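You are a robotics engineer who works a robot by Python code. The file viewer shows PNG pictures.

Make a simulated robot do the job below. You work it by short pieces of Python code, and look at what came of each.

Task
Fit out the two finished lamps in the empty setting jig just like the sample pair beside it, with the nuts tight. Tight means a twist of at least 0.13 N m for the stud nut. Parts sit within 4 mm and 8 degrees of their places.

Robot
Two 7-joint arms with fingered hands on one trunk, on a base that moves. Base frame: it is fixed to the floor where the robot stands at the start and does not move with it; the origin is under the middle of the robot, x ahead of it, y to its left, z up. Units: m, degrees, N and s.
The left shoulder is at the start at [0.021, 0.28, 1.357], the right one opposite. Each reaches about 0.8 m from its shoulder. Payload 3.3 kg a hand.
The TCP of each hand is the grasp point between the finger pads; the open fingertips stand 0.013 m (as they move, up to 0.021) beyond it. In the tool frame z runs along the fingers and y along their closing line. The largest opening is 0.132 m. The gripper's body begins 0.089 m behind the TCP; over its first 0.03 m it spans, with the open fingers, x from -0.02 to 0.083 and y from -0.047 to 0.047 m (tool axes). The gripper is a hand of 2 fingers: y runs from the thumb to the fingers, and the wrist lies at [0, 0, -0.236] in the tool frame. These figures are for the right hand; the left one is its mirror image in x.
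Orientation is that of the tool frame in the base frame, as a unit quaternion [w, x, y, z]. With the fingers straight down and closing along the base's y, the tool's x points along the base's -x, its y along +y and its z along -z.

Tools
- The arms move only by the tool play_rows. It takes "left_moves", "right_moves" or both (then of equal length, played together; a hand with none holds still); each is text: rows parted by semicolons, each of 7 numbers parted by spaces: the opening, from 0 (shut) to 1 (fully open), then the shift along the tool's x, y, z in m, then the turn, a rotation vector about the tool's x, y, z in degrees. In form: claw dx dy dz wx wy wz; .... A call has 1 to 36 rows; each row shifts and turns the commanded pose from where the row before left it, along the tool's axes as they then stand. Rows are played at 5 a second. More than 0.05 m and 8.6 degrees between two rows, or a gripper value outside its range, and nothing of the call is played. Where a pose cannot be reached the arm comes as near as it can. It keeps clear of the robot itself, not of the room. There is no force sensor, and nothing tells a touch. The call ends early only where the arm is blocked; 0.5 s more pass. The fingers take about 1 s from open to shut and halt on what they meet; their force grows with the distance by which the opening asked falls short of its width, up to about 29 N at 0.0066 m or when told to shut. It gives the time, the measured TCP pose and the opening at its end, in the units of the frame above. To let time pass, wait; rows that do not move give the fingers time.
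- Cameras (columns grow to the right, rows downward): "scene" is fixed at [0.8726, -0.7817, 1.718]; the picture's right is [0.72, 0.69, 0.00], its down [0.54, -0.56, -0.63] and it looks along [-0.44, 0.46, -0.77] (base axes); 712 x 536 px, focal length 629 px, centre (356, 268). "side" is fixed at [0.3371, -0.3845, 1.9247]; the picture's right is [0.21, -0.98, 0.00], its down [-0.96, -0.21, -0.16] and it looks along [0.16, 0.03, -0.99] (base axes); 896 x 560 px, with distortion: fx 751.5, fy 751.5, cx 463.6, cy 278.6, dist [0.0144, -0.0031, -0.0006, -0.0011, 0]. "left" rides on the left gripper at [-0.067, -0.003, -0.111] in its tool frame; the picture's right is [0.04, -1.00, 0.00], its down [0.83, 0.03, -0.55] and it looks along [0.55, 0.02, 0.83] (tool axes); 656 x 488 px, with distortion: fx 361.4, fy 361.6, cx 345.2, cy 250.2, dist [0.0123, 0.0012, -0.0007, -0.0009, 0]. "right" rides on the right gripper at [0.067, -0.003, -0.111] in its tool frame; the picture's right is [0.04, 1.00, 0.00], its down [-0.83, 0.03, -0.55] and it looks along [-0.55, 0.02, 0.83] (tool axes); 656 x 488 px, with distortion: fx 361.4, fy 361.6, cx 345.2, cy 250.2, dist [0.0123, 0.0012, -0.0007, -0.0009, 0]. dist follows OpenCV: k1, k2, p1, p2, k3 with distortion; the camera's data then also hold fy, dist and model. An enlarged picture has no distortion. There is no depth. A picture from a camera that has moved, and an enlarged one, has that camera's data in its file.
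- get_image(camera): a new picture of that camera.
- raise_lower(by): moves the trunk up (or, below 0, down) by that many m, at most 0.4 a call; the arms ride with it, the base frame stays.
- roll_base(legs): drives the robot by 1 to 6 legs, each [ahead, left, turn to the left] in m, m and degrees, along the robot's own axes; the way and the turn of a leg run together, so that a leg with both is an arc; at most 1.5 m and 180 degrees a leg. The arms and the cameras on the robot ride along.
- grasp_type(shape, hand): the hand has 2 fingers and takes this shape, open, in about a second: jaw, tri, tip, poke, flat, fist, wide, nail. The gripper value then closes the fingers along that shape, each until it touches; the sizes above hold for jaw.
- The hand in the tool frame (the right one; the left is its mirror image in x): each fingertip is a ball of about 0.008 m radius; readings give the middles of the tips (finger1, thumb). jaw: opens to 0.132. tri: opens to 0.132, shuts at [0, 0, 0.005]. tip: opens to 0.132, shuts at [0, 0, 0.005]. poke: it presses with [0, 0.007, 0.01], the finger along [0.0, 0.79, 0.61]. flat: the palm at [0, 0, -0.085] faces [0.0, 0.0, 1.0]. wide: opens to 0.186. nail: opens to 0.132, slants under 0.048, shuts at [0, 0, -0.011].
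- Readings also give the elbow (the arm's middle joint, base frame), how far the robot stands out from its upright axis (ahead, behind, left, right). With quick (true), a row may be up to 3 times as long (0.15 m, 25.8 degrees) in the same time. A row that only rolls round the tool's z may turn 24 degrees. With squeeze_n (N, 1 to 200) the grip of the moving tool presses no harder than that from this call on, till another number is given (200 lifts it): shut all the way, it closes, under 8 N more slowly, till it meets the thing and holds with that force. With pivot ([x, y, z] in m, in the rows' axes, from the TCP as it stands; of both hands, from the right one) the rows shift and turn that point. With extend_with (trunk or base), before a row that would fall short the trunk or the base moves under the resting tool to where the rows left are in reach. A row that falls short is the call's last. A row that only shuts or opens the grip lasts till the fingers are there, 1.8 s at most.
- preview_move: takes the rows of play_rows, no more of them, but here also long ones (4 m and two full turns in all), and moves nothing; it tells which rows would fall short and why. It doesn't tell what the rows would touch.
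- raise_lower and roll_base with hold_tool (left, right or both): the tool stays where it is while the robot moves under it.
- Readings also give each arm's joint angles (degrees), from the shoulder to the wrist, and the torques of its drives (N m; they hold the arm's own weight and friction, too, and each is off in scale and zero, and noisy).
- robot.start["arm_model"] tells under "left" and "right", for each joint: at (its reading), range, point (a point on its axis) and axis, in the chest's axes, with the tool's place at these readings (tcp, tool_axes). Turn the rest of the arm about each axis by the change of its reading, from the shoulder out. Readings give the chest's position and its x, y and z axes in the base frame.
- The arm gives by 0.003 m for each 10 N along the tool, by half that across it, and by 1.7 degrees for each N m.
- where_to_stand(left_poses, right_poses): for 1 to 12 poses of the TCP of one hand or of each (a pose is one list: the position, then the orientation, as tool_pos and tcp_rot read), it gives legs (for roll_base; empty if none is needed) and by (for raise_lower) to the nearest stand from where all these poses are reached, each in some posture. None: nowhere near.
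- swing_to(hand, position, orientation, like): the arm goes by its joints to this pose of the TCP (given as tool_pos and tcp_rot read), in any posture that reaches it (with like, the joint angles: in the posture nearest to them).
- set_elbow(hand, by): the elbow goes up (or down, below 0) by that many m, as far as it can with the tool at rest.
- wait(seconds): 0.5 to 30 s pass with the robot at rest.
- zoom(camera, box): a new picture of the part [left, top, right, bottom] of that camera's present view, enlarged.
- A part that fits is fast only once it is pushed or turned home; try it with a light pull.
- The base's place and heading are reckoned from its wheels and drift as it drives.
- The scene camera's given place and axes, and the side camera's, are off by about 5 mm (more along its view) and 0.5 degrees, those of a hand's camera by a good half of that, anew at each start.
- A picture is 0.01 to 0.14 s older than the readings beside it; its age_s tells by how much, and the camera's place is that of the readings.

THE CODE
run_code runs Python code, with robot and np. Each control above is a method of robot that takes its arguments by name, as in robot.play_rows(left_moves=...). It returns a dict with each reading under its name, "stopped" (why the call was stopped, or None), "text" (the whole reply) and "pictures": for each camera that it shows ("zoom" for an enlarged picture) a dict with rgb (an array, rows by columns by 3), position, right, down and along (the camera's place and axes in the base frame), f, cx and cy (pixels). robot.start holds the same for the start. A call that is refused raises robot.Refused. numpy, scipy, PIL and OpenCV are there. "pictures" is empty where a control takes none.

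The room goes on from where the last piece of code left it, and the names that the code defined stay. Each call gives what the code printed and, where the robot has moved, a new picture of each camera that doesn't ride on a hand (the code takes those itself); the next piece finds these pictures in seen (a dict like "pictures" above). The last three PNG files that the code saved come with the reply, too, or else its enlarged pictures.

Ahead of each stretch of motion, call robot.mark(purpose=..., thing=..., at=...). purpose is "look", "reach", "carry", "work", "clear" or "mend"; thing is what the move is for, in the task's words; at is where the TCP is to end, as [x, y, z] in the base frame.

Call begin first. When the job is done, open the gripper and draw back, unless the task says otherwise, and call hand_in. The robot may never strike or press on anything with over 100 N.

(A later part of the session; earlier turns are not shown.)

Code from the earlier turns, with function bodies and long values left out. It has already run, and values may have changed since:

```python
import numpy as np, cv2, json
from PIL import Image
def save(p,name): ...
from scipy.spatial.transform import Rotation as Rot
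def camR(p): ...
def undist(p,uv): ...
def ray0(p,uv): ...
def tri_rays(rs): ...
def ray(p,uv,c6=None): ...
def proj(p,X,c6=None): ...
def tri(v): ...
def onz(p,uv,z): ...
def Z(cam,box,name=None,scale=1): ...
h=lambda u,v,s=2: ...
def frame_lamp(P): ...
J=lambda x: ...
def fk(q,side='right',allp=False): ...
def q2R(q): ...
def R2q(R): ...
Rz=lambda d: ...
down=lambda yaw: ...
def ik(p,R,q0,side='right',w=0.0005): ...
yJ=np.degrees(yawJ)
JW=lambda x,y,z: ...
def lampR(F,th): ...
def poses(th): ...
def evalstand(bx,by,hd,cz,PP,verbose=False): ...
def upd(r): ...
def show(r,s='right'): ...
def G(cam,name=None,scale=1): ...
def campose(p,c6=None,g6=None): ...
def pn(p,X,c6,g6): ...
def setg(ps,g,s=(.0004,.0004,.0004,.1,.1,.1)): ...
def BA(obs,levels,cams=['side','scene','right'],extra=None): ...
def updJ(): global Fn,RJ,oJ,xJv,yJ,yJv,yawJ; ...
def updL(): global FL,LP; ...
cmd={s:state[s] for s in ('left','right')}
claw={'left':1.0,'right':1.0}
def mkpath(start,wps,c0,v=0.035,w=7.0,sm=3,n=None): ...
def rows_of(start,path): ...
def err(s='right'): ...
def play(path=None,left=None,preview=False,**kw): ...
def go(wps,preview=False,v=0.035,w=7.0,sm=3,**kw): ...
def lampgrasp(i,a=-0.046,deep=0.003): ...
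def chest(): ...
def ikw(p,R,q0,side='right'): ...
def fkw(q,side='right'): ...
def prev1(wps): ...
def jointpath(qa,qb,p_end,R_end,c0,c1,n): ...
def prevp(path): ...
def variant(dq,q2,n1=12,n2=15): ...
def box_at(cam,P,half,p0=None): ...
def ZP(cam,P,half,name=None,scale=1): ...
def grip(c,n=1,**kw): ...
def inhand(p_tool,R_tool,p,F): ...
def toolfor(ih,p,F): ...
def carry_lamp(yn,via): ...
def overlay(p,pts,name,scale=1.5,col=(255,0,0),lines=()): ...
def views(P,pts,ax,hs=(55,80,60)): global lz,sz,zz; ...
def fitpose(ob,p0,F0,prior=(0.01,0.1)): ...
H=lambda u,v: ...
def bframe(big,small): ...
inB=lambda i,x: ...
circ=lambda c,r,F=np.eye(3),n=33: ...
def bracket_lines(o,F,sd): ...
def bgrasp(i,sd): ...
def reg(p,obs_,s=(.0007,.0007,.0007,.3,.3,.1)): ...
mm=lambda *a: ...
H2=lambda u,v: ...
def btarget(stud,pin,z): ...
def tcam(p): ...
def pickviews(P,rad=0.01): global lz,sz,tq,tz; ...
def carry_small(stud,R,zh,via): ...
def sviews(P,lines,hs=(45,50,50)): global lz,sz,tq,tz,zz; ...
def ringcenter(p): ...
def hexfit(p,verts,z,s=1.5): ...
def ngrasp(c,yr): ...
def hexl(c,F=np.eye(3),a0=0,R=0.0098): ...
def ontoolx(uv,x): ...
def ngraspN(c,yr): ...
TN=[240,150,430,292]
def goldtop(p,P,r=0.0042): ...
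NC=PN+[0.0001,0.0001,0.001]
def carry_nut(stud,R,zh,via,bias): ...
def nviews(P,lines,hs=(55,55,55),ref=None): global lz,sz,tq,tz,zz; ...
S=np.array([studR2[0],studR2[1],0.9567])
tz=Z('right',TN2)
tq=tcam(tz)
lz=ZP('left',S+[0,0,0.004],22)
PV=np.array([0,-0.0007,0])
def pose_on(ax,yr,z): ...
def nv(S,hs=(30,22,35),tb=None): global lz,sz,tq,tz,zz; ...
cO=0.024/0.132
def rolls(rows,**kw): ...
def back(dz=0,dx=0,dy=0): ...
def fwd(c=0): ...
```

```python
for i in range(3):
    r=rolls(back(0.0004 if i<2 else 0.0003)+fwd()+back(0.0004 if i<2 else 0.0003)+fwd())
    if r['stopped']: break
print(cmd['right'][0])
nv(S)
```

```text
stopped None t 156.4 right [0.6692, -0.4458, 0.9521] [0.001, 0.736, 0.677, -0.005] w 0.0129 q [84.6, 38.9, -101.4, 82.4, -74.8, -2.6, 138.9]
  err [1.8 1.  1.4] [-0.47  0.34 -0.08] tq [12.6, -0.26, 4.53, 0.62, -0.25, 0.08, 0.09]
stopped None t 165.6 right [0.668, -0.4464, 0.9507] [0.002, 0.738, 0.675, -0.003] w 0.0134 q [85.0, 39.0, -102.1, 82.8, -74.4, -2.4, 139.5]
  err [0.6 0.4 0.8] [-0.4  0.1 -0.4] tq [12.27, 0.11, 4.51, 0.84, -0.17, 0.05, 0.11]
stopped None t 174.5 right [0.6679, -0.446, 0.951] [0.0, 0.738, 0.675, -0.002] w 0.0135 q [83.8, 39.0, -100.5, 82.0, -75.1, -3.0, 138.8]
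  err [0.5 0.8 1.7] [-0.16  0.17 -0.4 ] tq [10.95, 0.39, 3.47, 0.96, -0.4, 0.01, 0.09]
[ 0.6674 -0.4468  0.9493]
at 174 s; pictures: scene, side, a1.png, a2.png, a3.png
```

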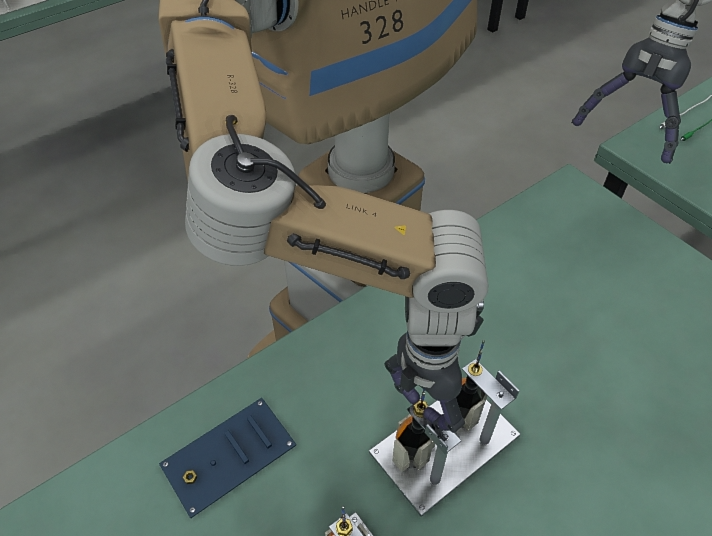

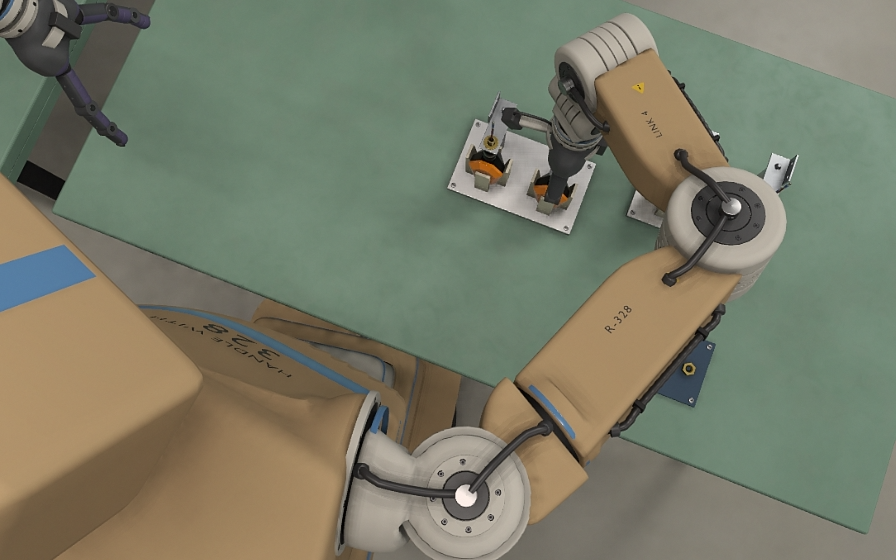

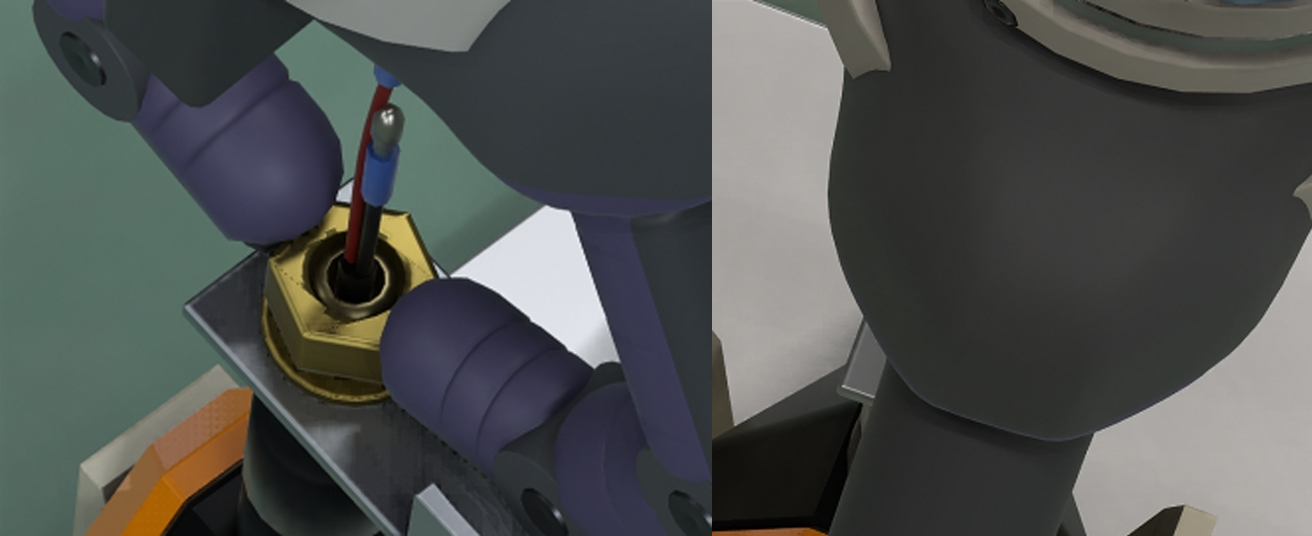

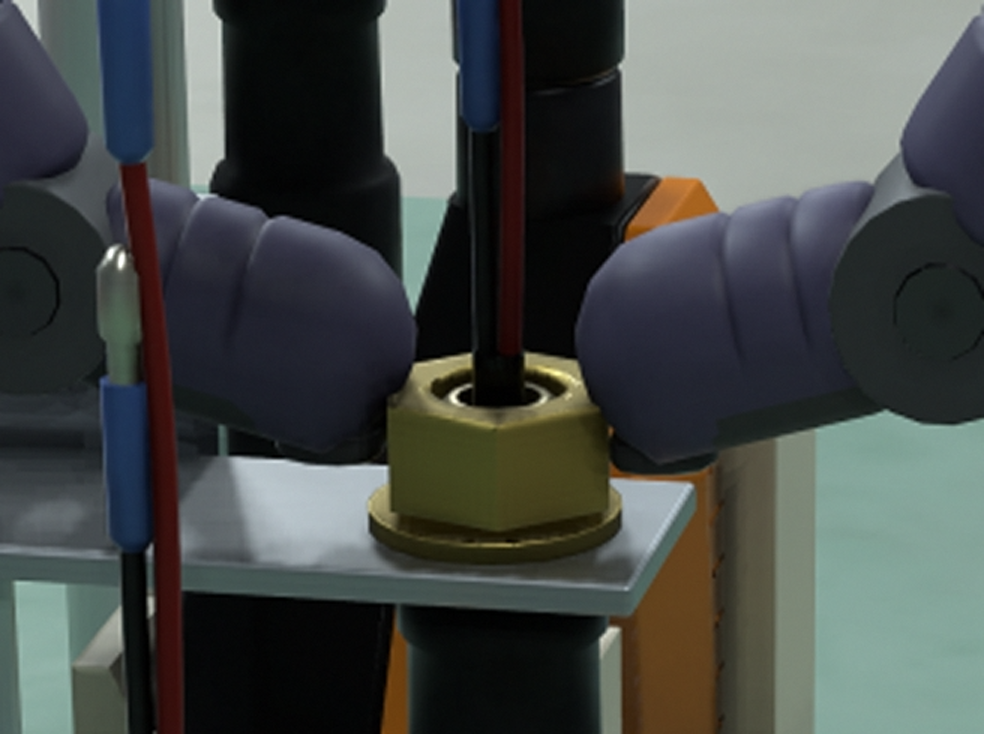

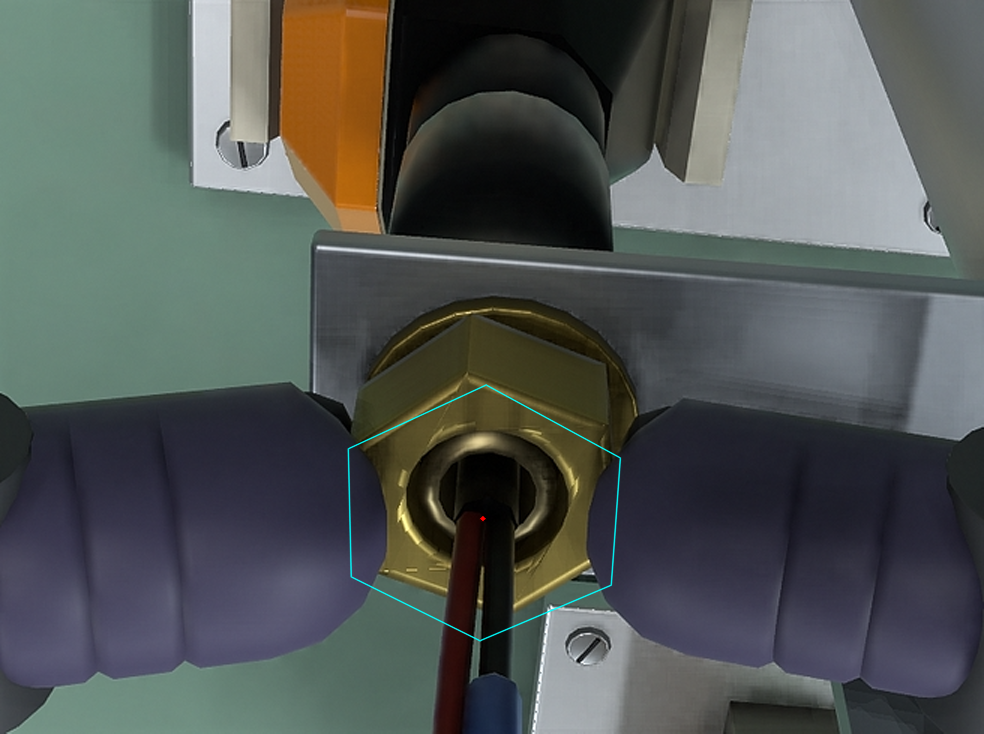

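```python
r=rolls(back(0.0006)+fwd()+back(0.0004)+fwd())
print(cmd['right'][0])
nv(S)
for i in range(3):
    g=robot.get_image(camera='right');print([k for k in g.keys() if 'torq' in k],g.get('right_joint torques'))
```

```text
stopped None t 183.3 right [0.6672, -0.4463, 0.9502] [0.0, 0.737, 0.676, -0.001] w 0.0135 q [82.8, 39.0, -99.8, 81.3, -74.9, -3.6, 137.8]
  err [-0.2  0.5  1.9] [-0.08  0.08 -0.24] tq [12.51, -0.81, 4.49, 0.68, -0.08, 0.21, 0.08]
[ 0.6674 -0.4468  0.9483]
[] None
[] None
[] None
at 183 s; pictures: scene, side, a1.png, a2.png, a3.png
```

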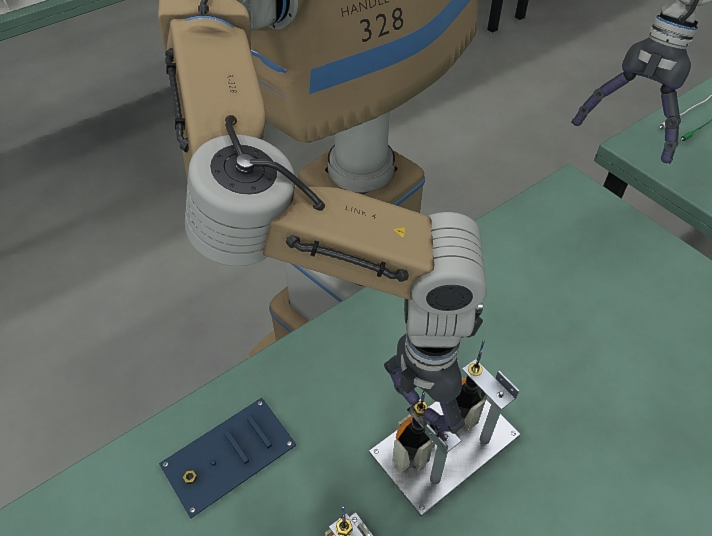

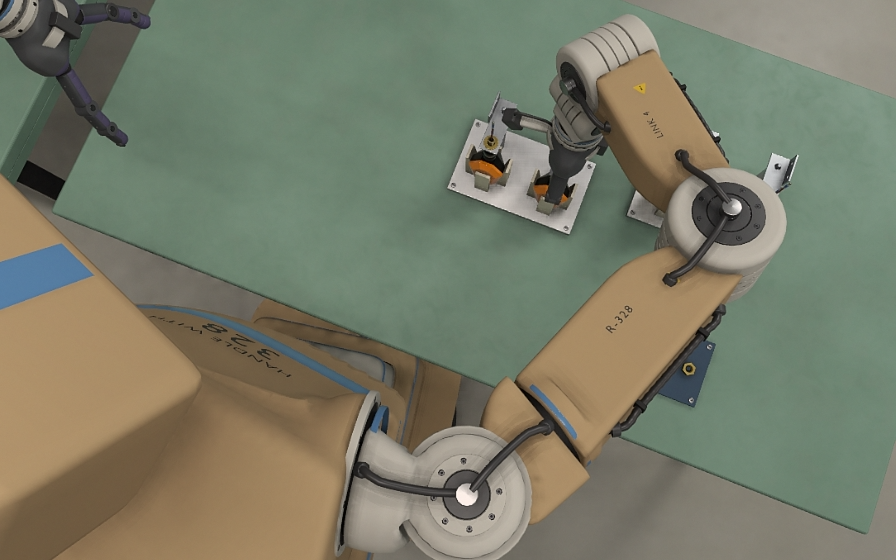

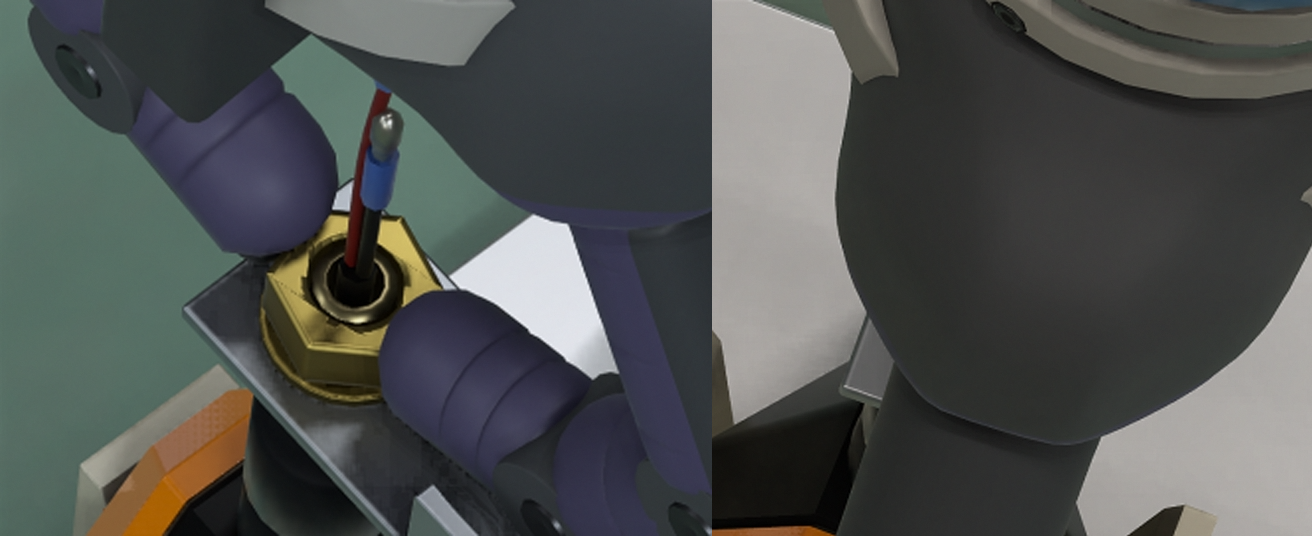

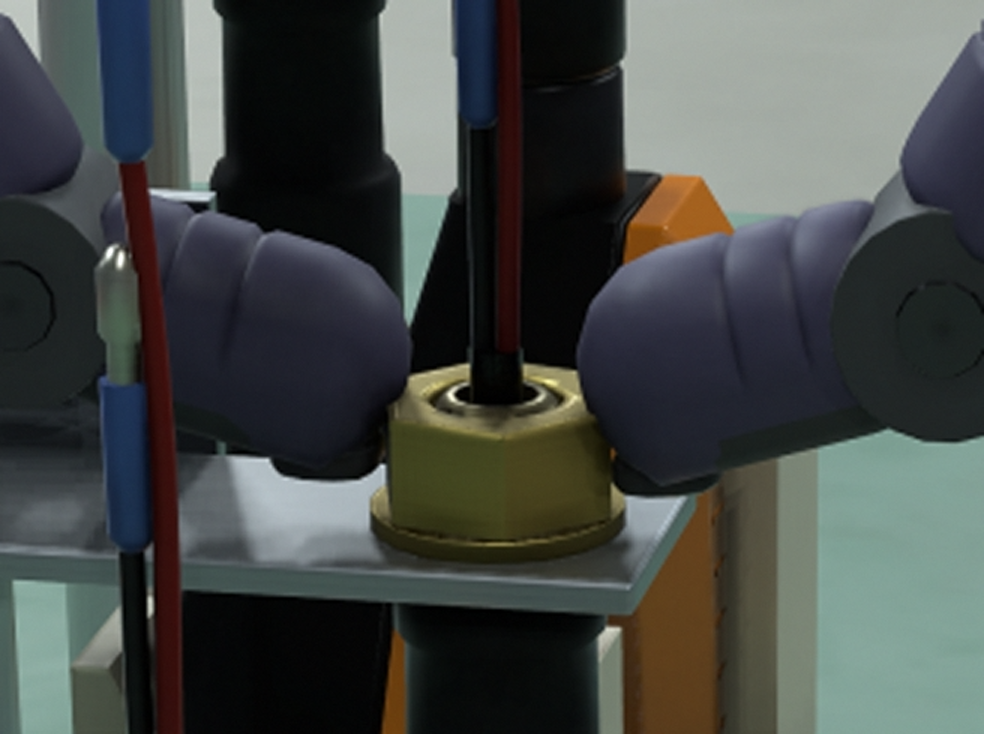

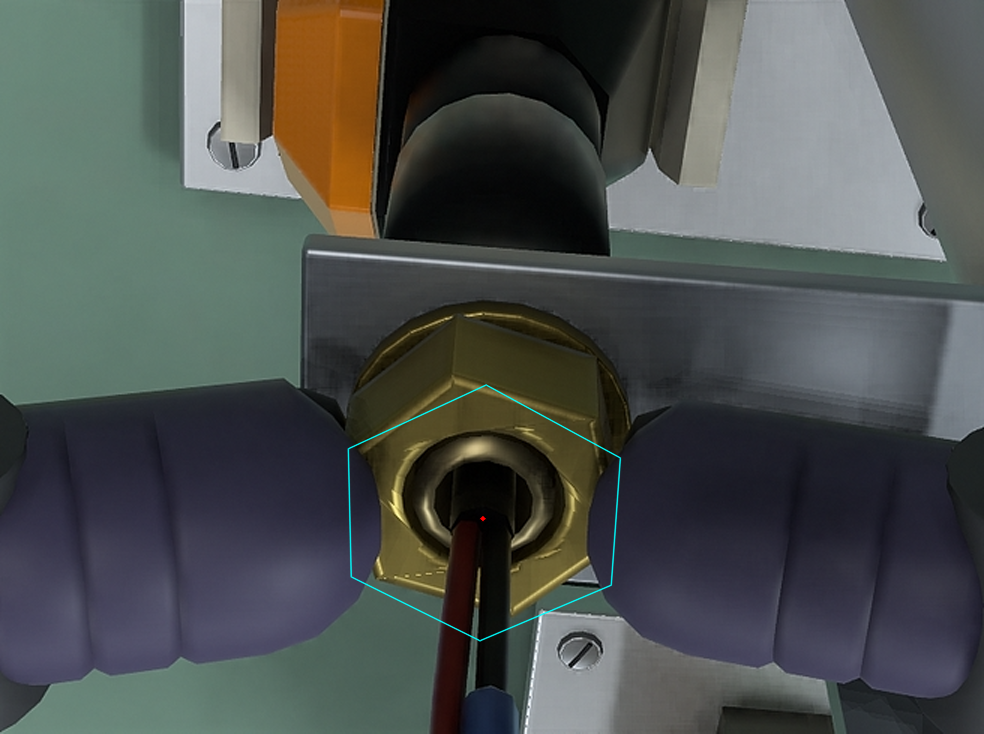

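```python
robot.mark(purpose='work',thing='tighten the right lamp nut',at=[float(x) for x in cmd['right'][0]])
r=rolls(back(0.0)+[(0,0,0,0,0)]+[(0,0,0,0,w) for w in (12,15,15,12,6)],squeeze_n=20)
def yr(): 
    R=cmd['right'][1];return np.degrees(np.arctan2(-R[0,1],R[1,1]))-yJ
print(yr())
nv(S)
```

```text
stopped None t 187.9 right [0.6682, -0.4451, 0.9493] [-0.001, 0.298, 0.954, -0.002] w 0.0117 q [90.3, 38.0, -111.1, 84.5, -69.3, 2.0, 82.0]
  err [1.1 1.  1. ] [-0.18  0.18  0.01] tq [12.56, -0.16, 4.36, 0.0, -0.2, -0.01, 0.09]
-25.999999999999986
at 188 s; pictures: scene, side, a1.png, a2.png, a3.png
```

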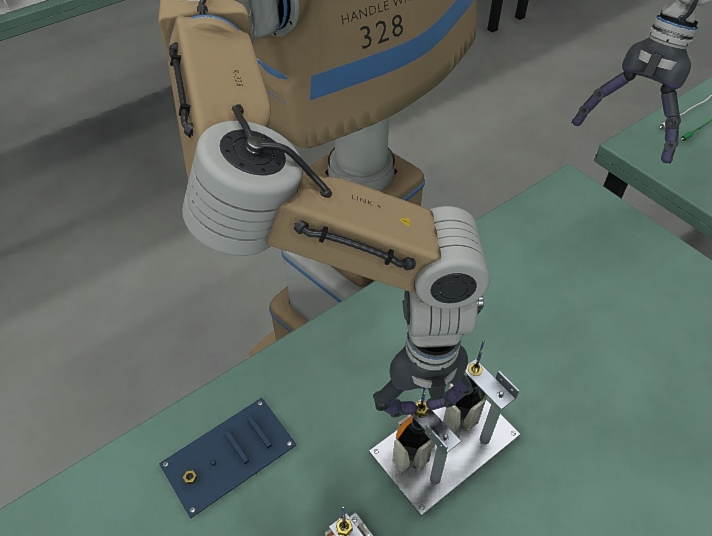

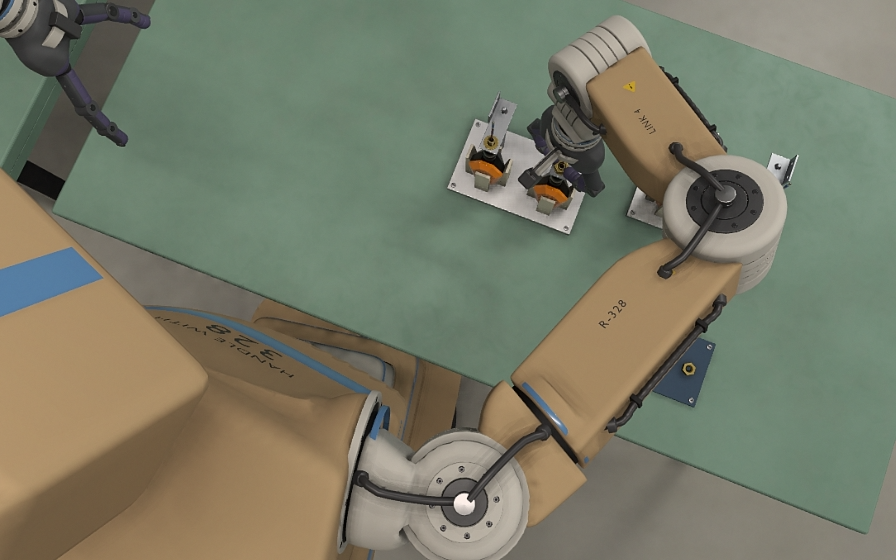

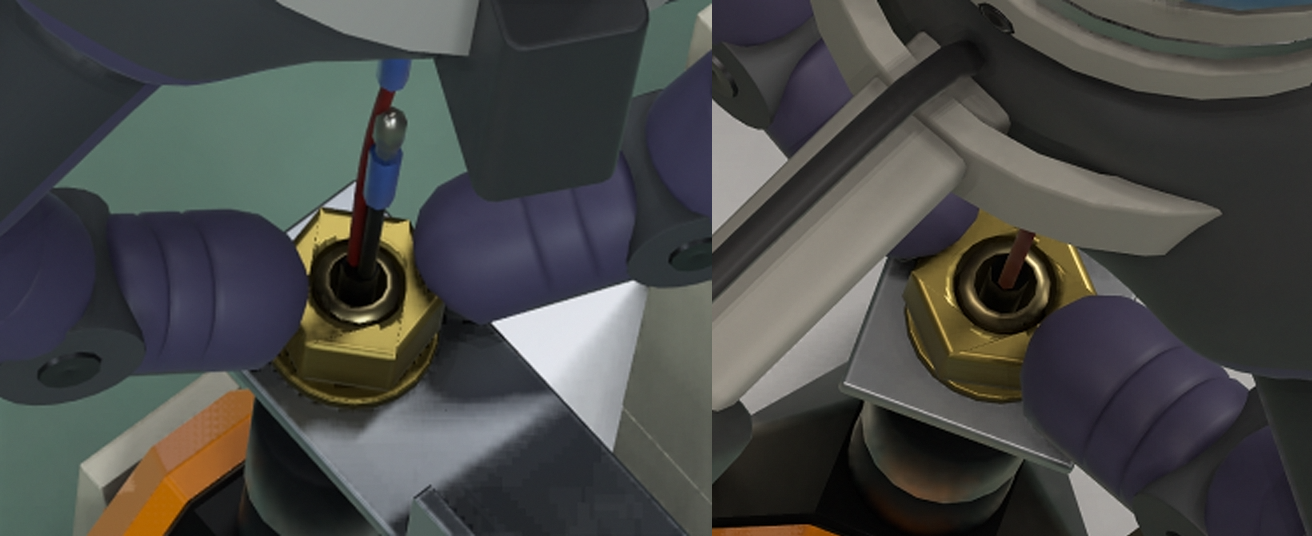

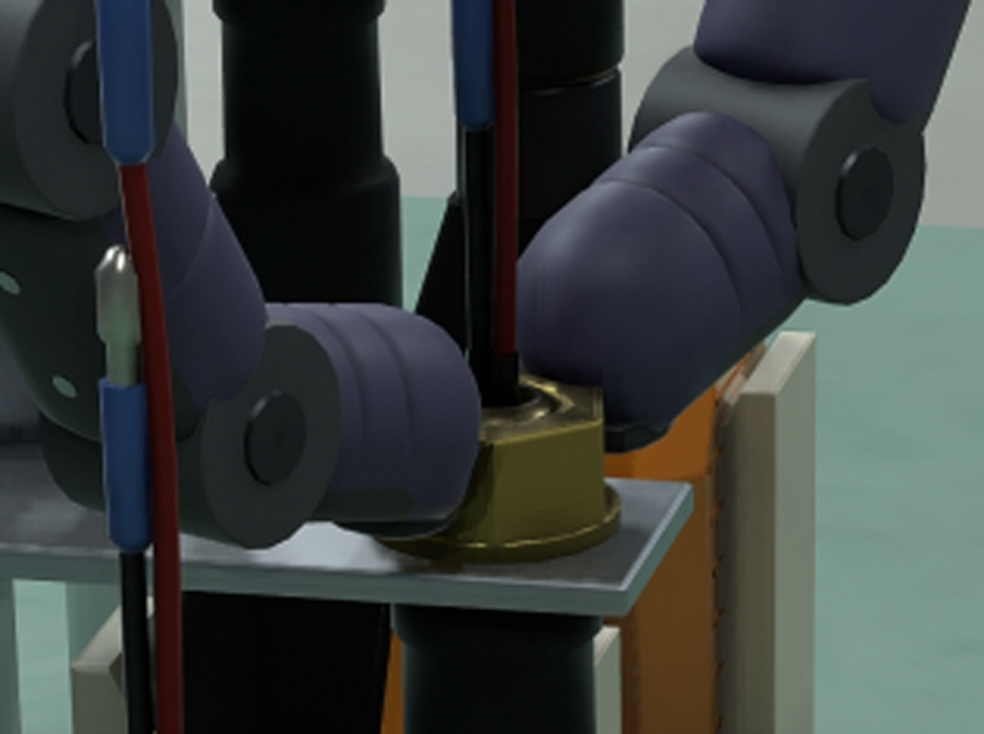

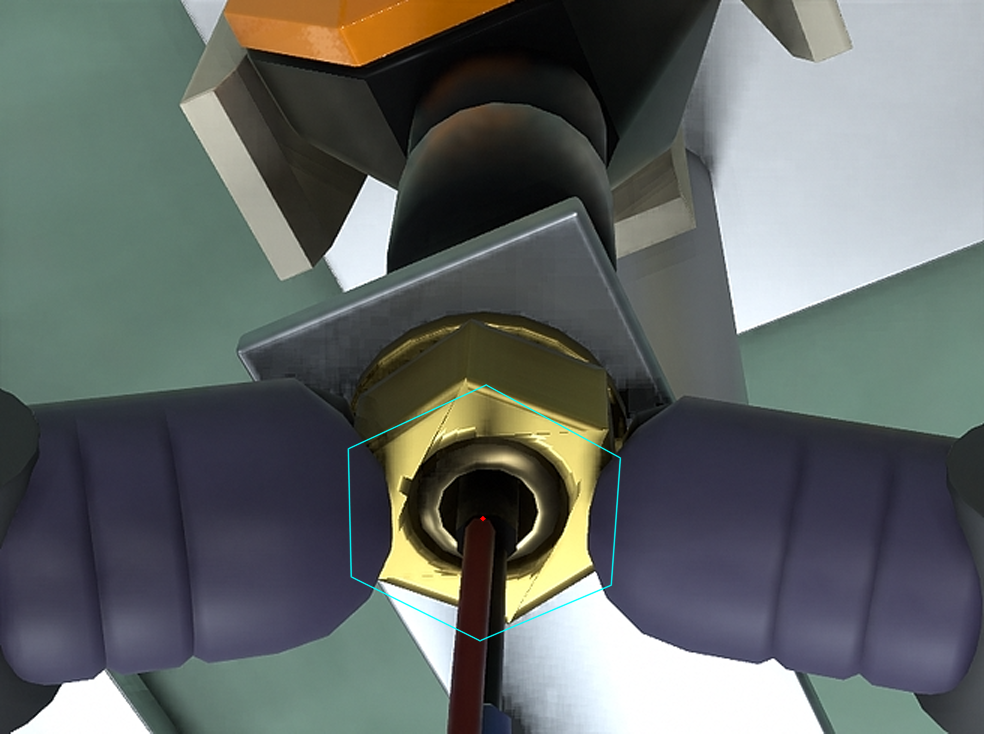

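```python
def hv(name=None):
    global tz,tq
    tz=Z('right',TN);tq=tcam(tz);return overlay(tq,[NC],name,1.0,lines=[hexl(NC)])
ims=[]
for k in range(3):
    r=rolls([(0,0,0,0,10),(0,0,0,0,10)]);ims.append(hv());print(yr())
    if r['right_joint torques'][6]>0.2 or r['right_width']>0.0135: break
Image.fromarray(np.hstack(ims)).save('a1.png')
lz=ZP('left',S+[0,0,0.003],22);Image.fromarray(np.ascontiguousarray(overlay(lz,[],None,1.5)[::-1,::-1])).save('a2.png')
```

```text
stopped None t 188.7 right [0.6685, -0.4453, 0.9493] [-0.003, 0.46, 0.888, -0.003] w 0.0117 q [88.1, 38.5, -107.0, 83.4, -71.8, 0.6, 100.5]
  err [1.3 1.  1. ] [-0.15  0.46 -0.06] tq [12.86, 0.25, 4.24, 0.37, -0.06, -0.22, 0.12]
-45.999999999999986
stopped None t 189.7 right [0.6685, -0.4452, 0.9502] [0.0, 0.606, 0.795, -0.001] w 0.0117 q [89.9, 38.6, -109.3, 84.6, -70.6, 1.4, 121.5]
  err [1.2 1.3 1.9] [-0.09  0.07  0.07] tq [12.76, -0.09, 4.29, 0.12, -0.17, -0.35, 0.2]
-66.0
stopped None t 190.6 right [0.6687, -0.445, 0.9502] [0.001, 0.734, 0.679, -0.003] w 0.0117 q [87.7, 38.9, -105.2, 84.0, -73.2, -0.5, 140.4]
  err [1.3 1.8 1.9] [-0.32  0.18  0.25] tq [13.3, -0.45, 4.1, 0.35, -0.12, -0.17, 0.24]
-85.99999999999999
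at 191 s; pictures: scene, side, a1.png, a2.png
```

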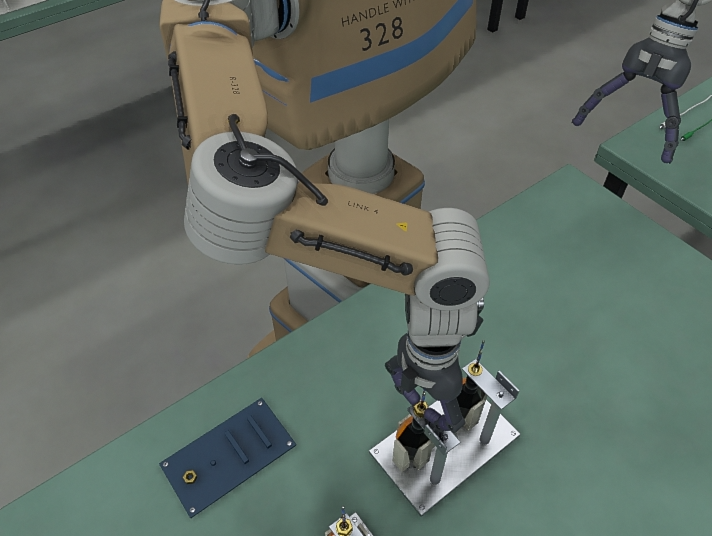

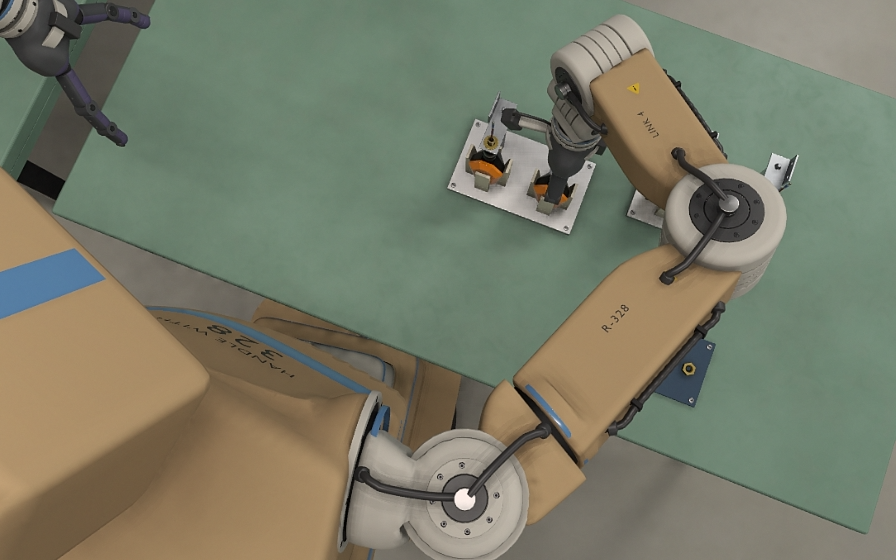

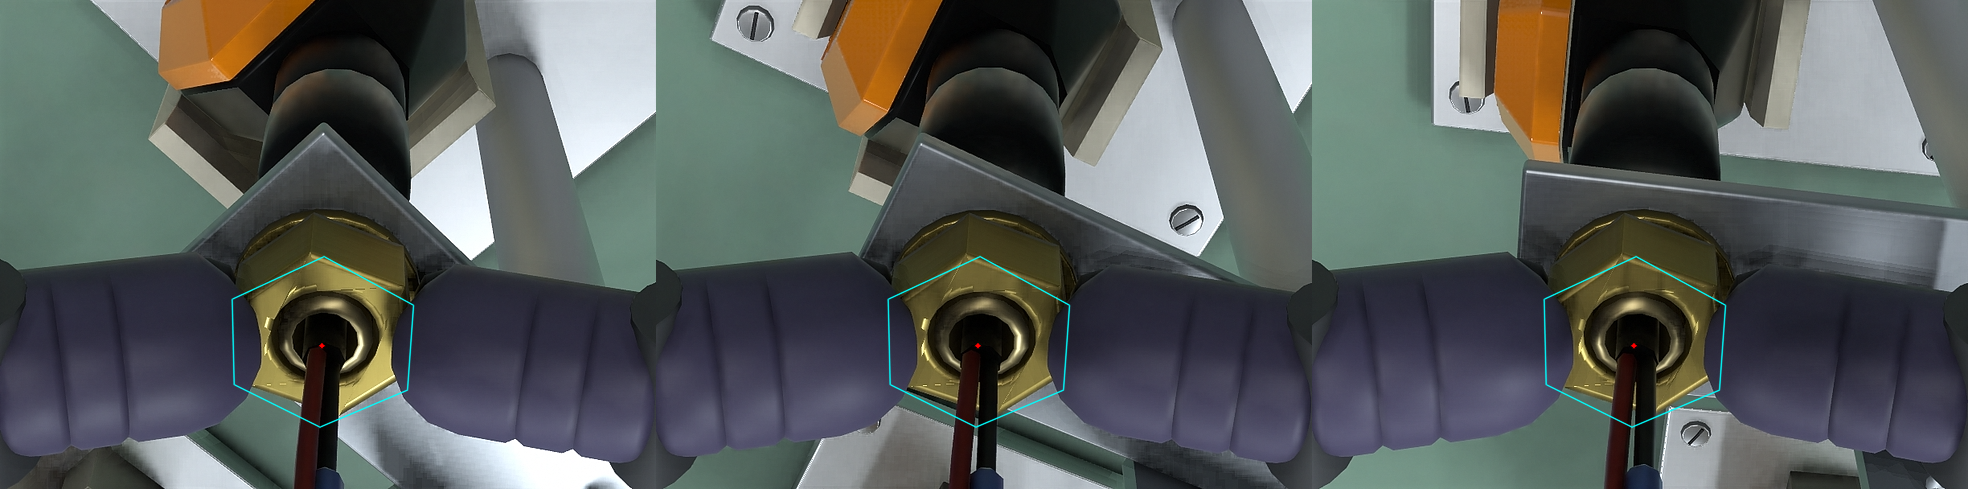

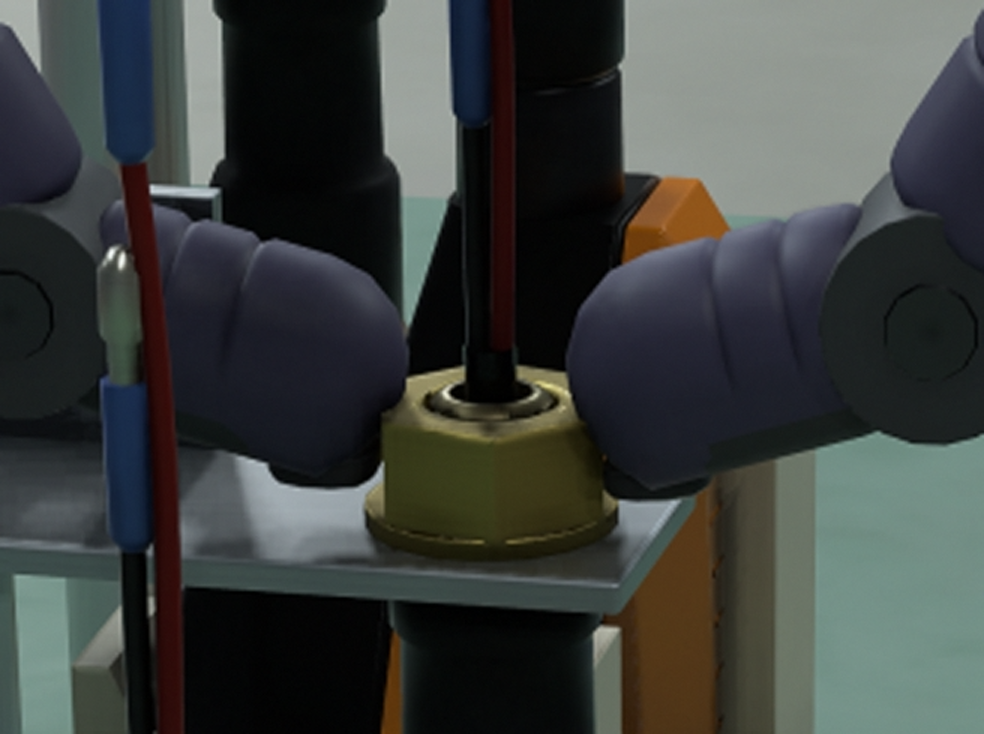

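```python
r=rolls([(cO,0,0,0,0)]+[(cO,0,0,0,-w) for w in (16,24,18,8)]+[(0,0,0,0,0)]+[(0,0,0,0,w) for w in (8,10,10,6)])
print(yr());nv(S)
```

```text
stopped None t 194.5 right [0.6692, -0.4453, 0.9501] [-0.001, 0.516, 0.857, 0.001] w 0.0123 q [92.4, 38.4, -112.7, 85.7, -68.6, 3.2, 110.2]
  err [1.9 1.1 1.8] [0.16 0.04 0.6 ] tq [10.59, -0.04, 3.21, 0.08, -0.44, 0.02, 0.24]
-53.99999999999999
at 195 s; pictures: scene, side, a1.png, a2.png, a3.png
```

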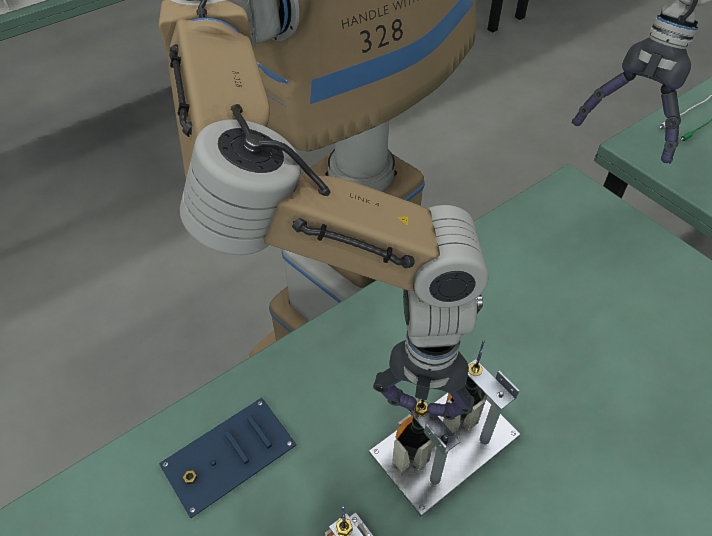

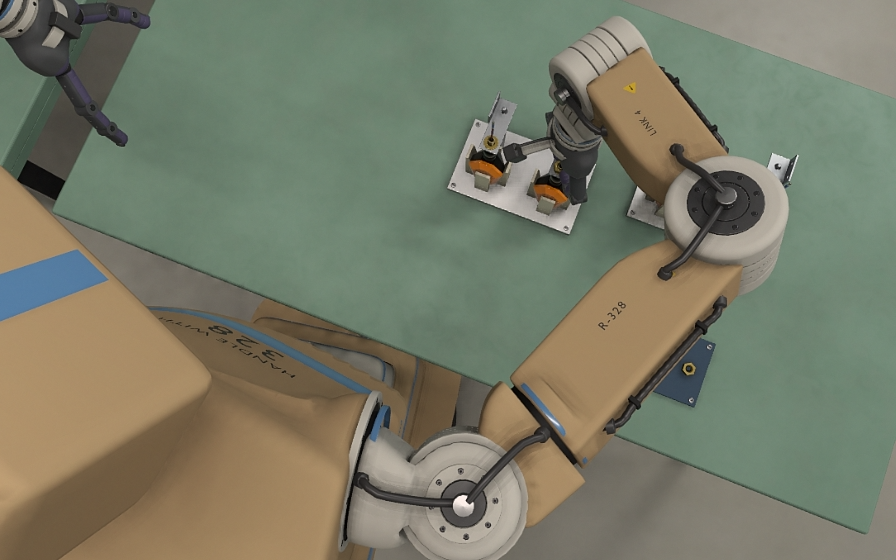

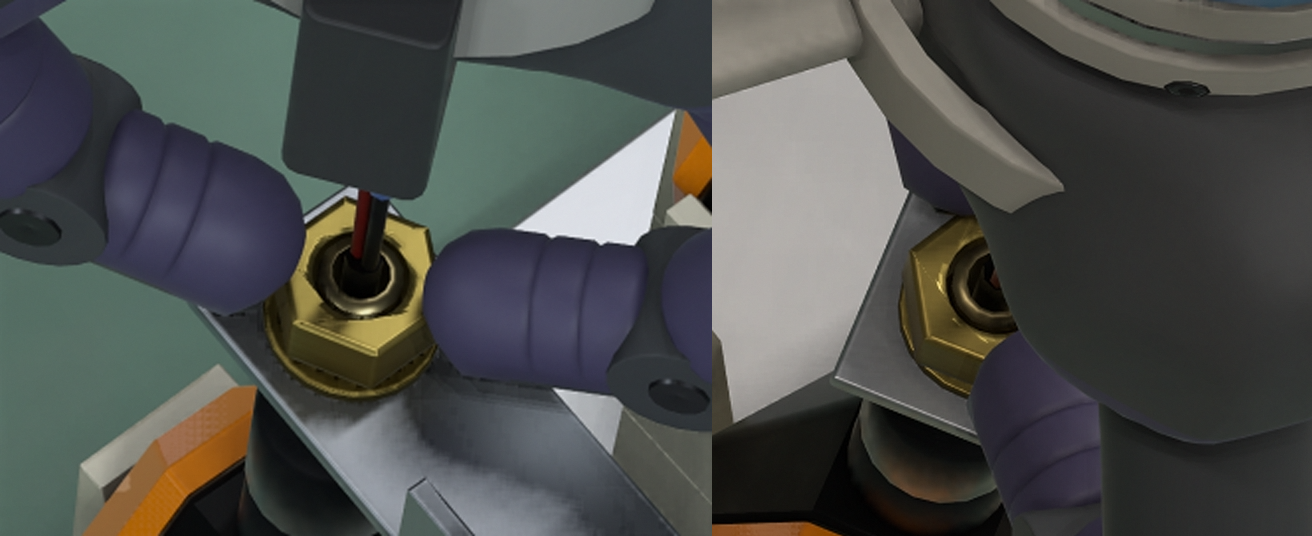

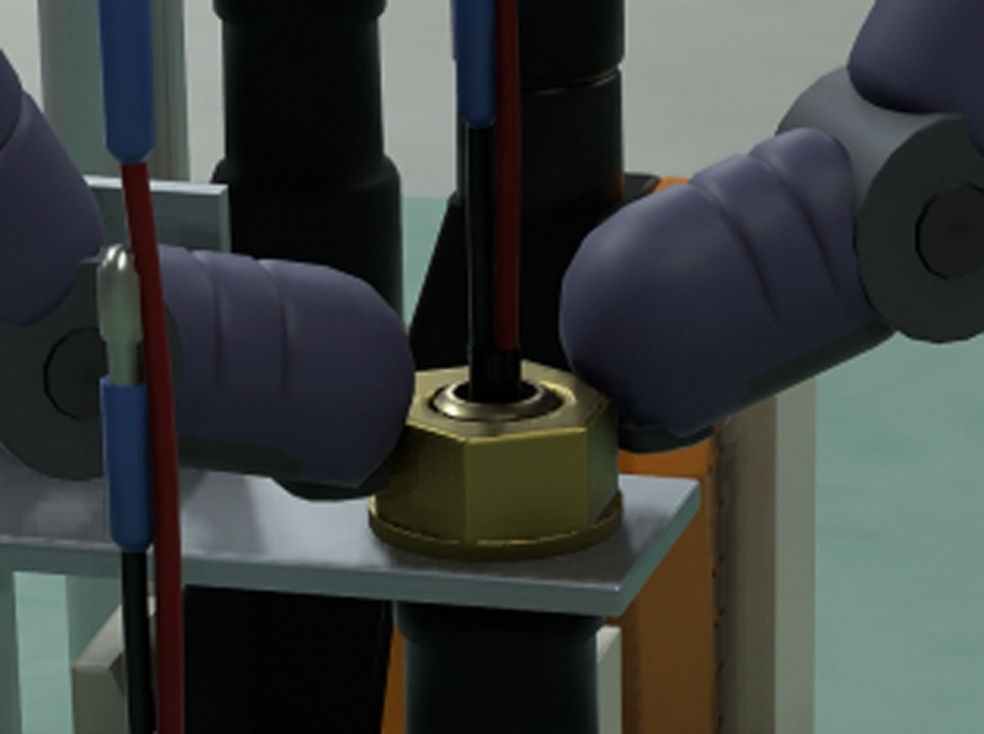

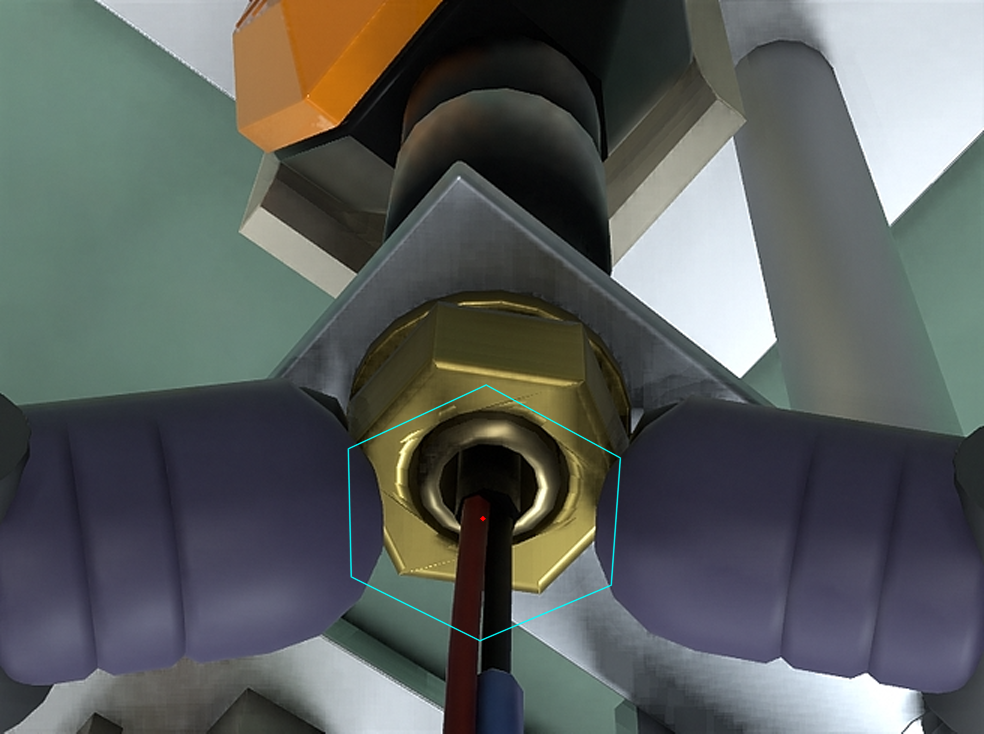

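```python
for i in range(3):
    r=upd(robot.wait(seconds=0.5));print(r['right_joint torques'],r['right_width'],r['right_tool_pos'],r['right_fingertips'])
hv('a1.png');
```

```text
[11.31, -1.19, 3.48, -0.08, -0.13, 0.03, 0.23] 0.0123 [0.6694, -0.4454, 0.9502] [[0.0002, 0.0137, -0.0109], [0.0005, -0.0165, -0.0124]]
[11.47, -0.65, 3.53, 0.03, -0.08, 0.01, 0.22] 0.0123 [0.6694, -0.4454, 0.9502] [[0.0002, 0.0137, -0.0109], [0.0005, -0.0165, -0.0124]]
[11.67, -0.8, 3.55, 0.06, -0.05, 0.0, 0.23] 0.0123 [0.6694, -0.4454, 0.9502] [[0.0002, 0.0137, -0.0109], [0.0005, -0.0165, -0.0124]]
at 196 s; pictures: scene, side, a1.png
```

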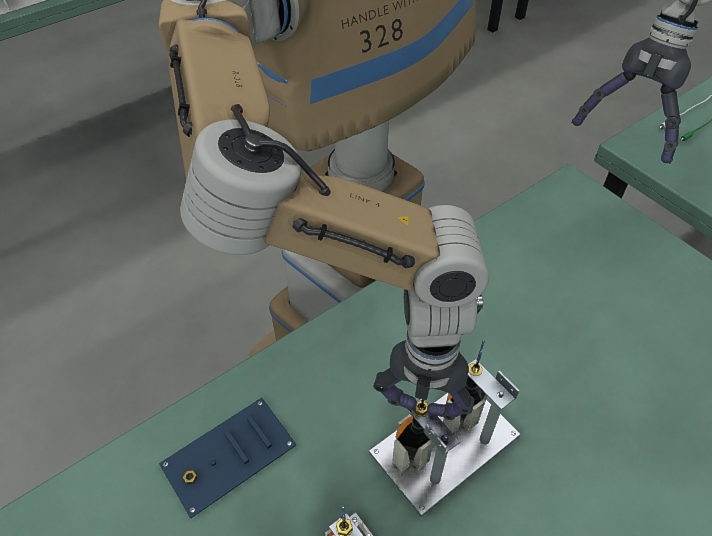

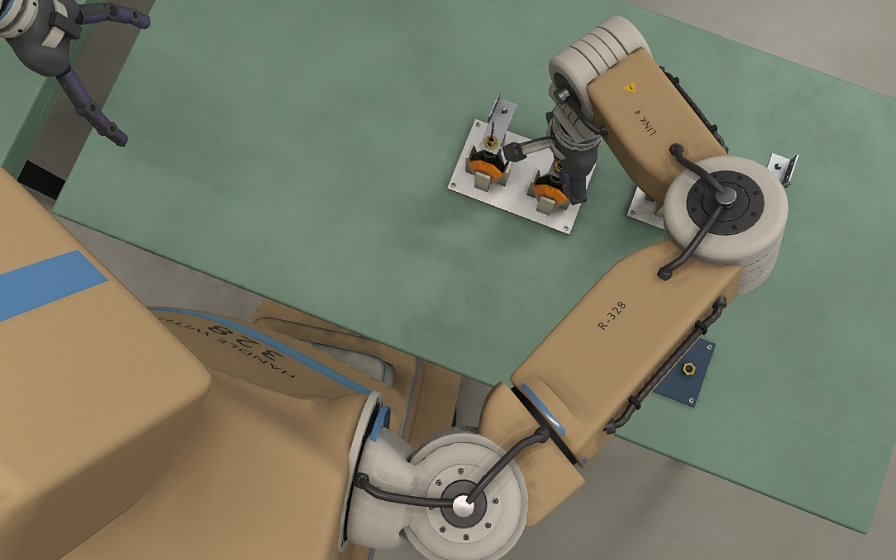

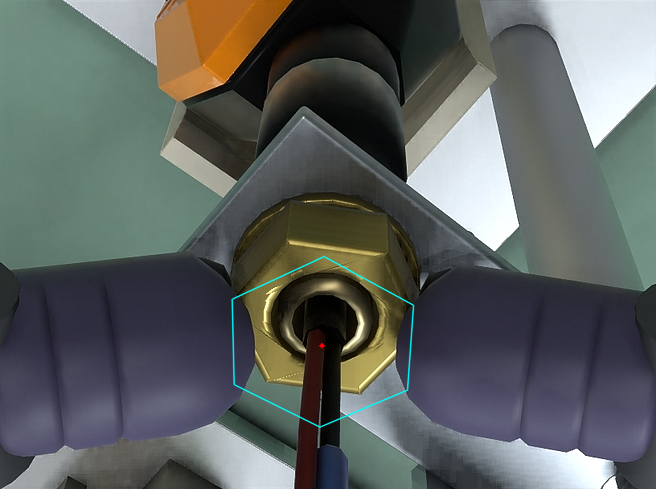

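```python
r=rolls([(0,0,0,0.0015,0),(0,0,0,0,0),(0,0,0,0,4),(0,0,0,0,4)],squeeze_n=200)
print(yr(),r['right_fingertips']);nv(S)
```

```text
stopped None t 197.2 right [0.6677, -0.4465, 0.9508] [0.0, 0.577, 0.817, -0.001] w 0.0123 q [91.3, 38.4, -111.0, 85.0, -69.8, 2.5, 117.9]
  err [ 0.4 -0.   4. ] [-0.09  0.07  0.24] tq [8.87, -1.25, 3.34, 1.13, 0.41, 0.47, 0.29]
-61.999999999999986 [[-0.0003, 0.015, -0.0114], [0.0005, -0.0165, -0.0124]]
at 197 s; pictures: scene, side, a1.png, a2.png, a3.png
```

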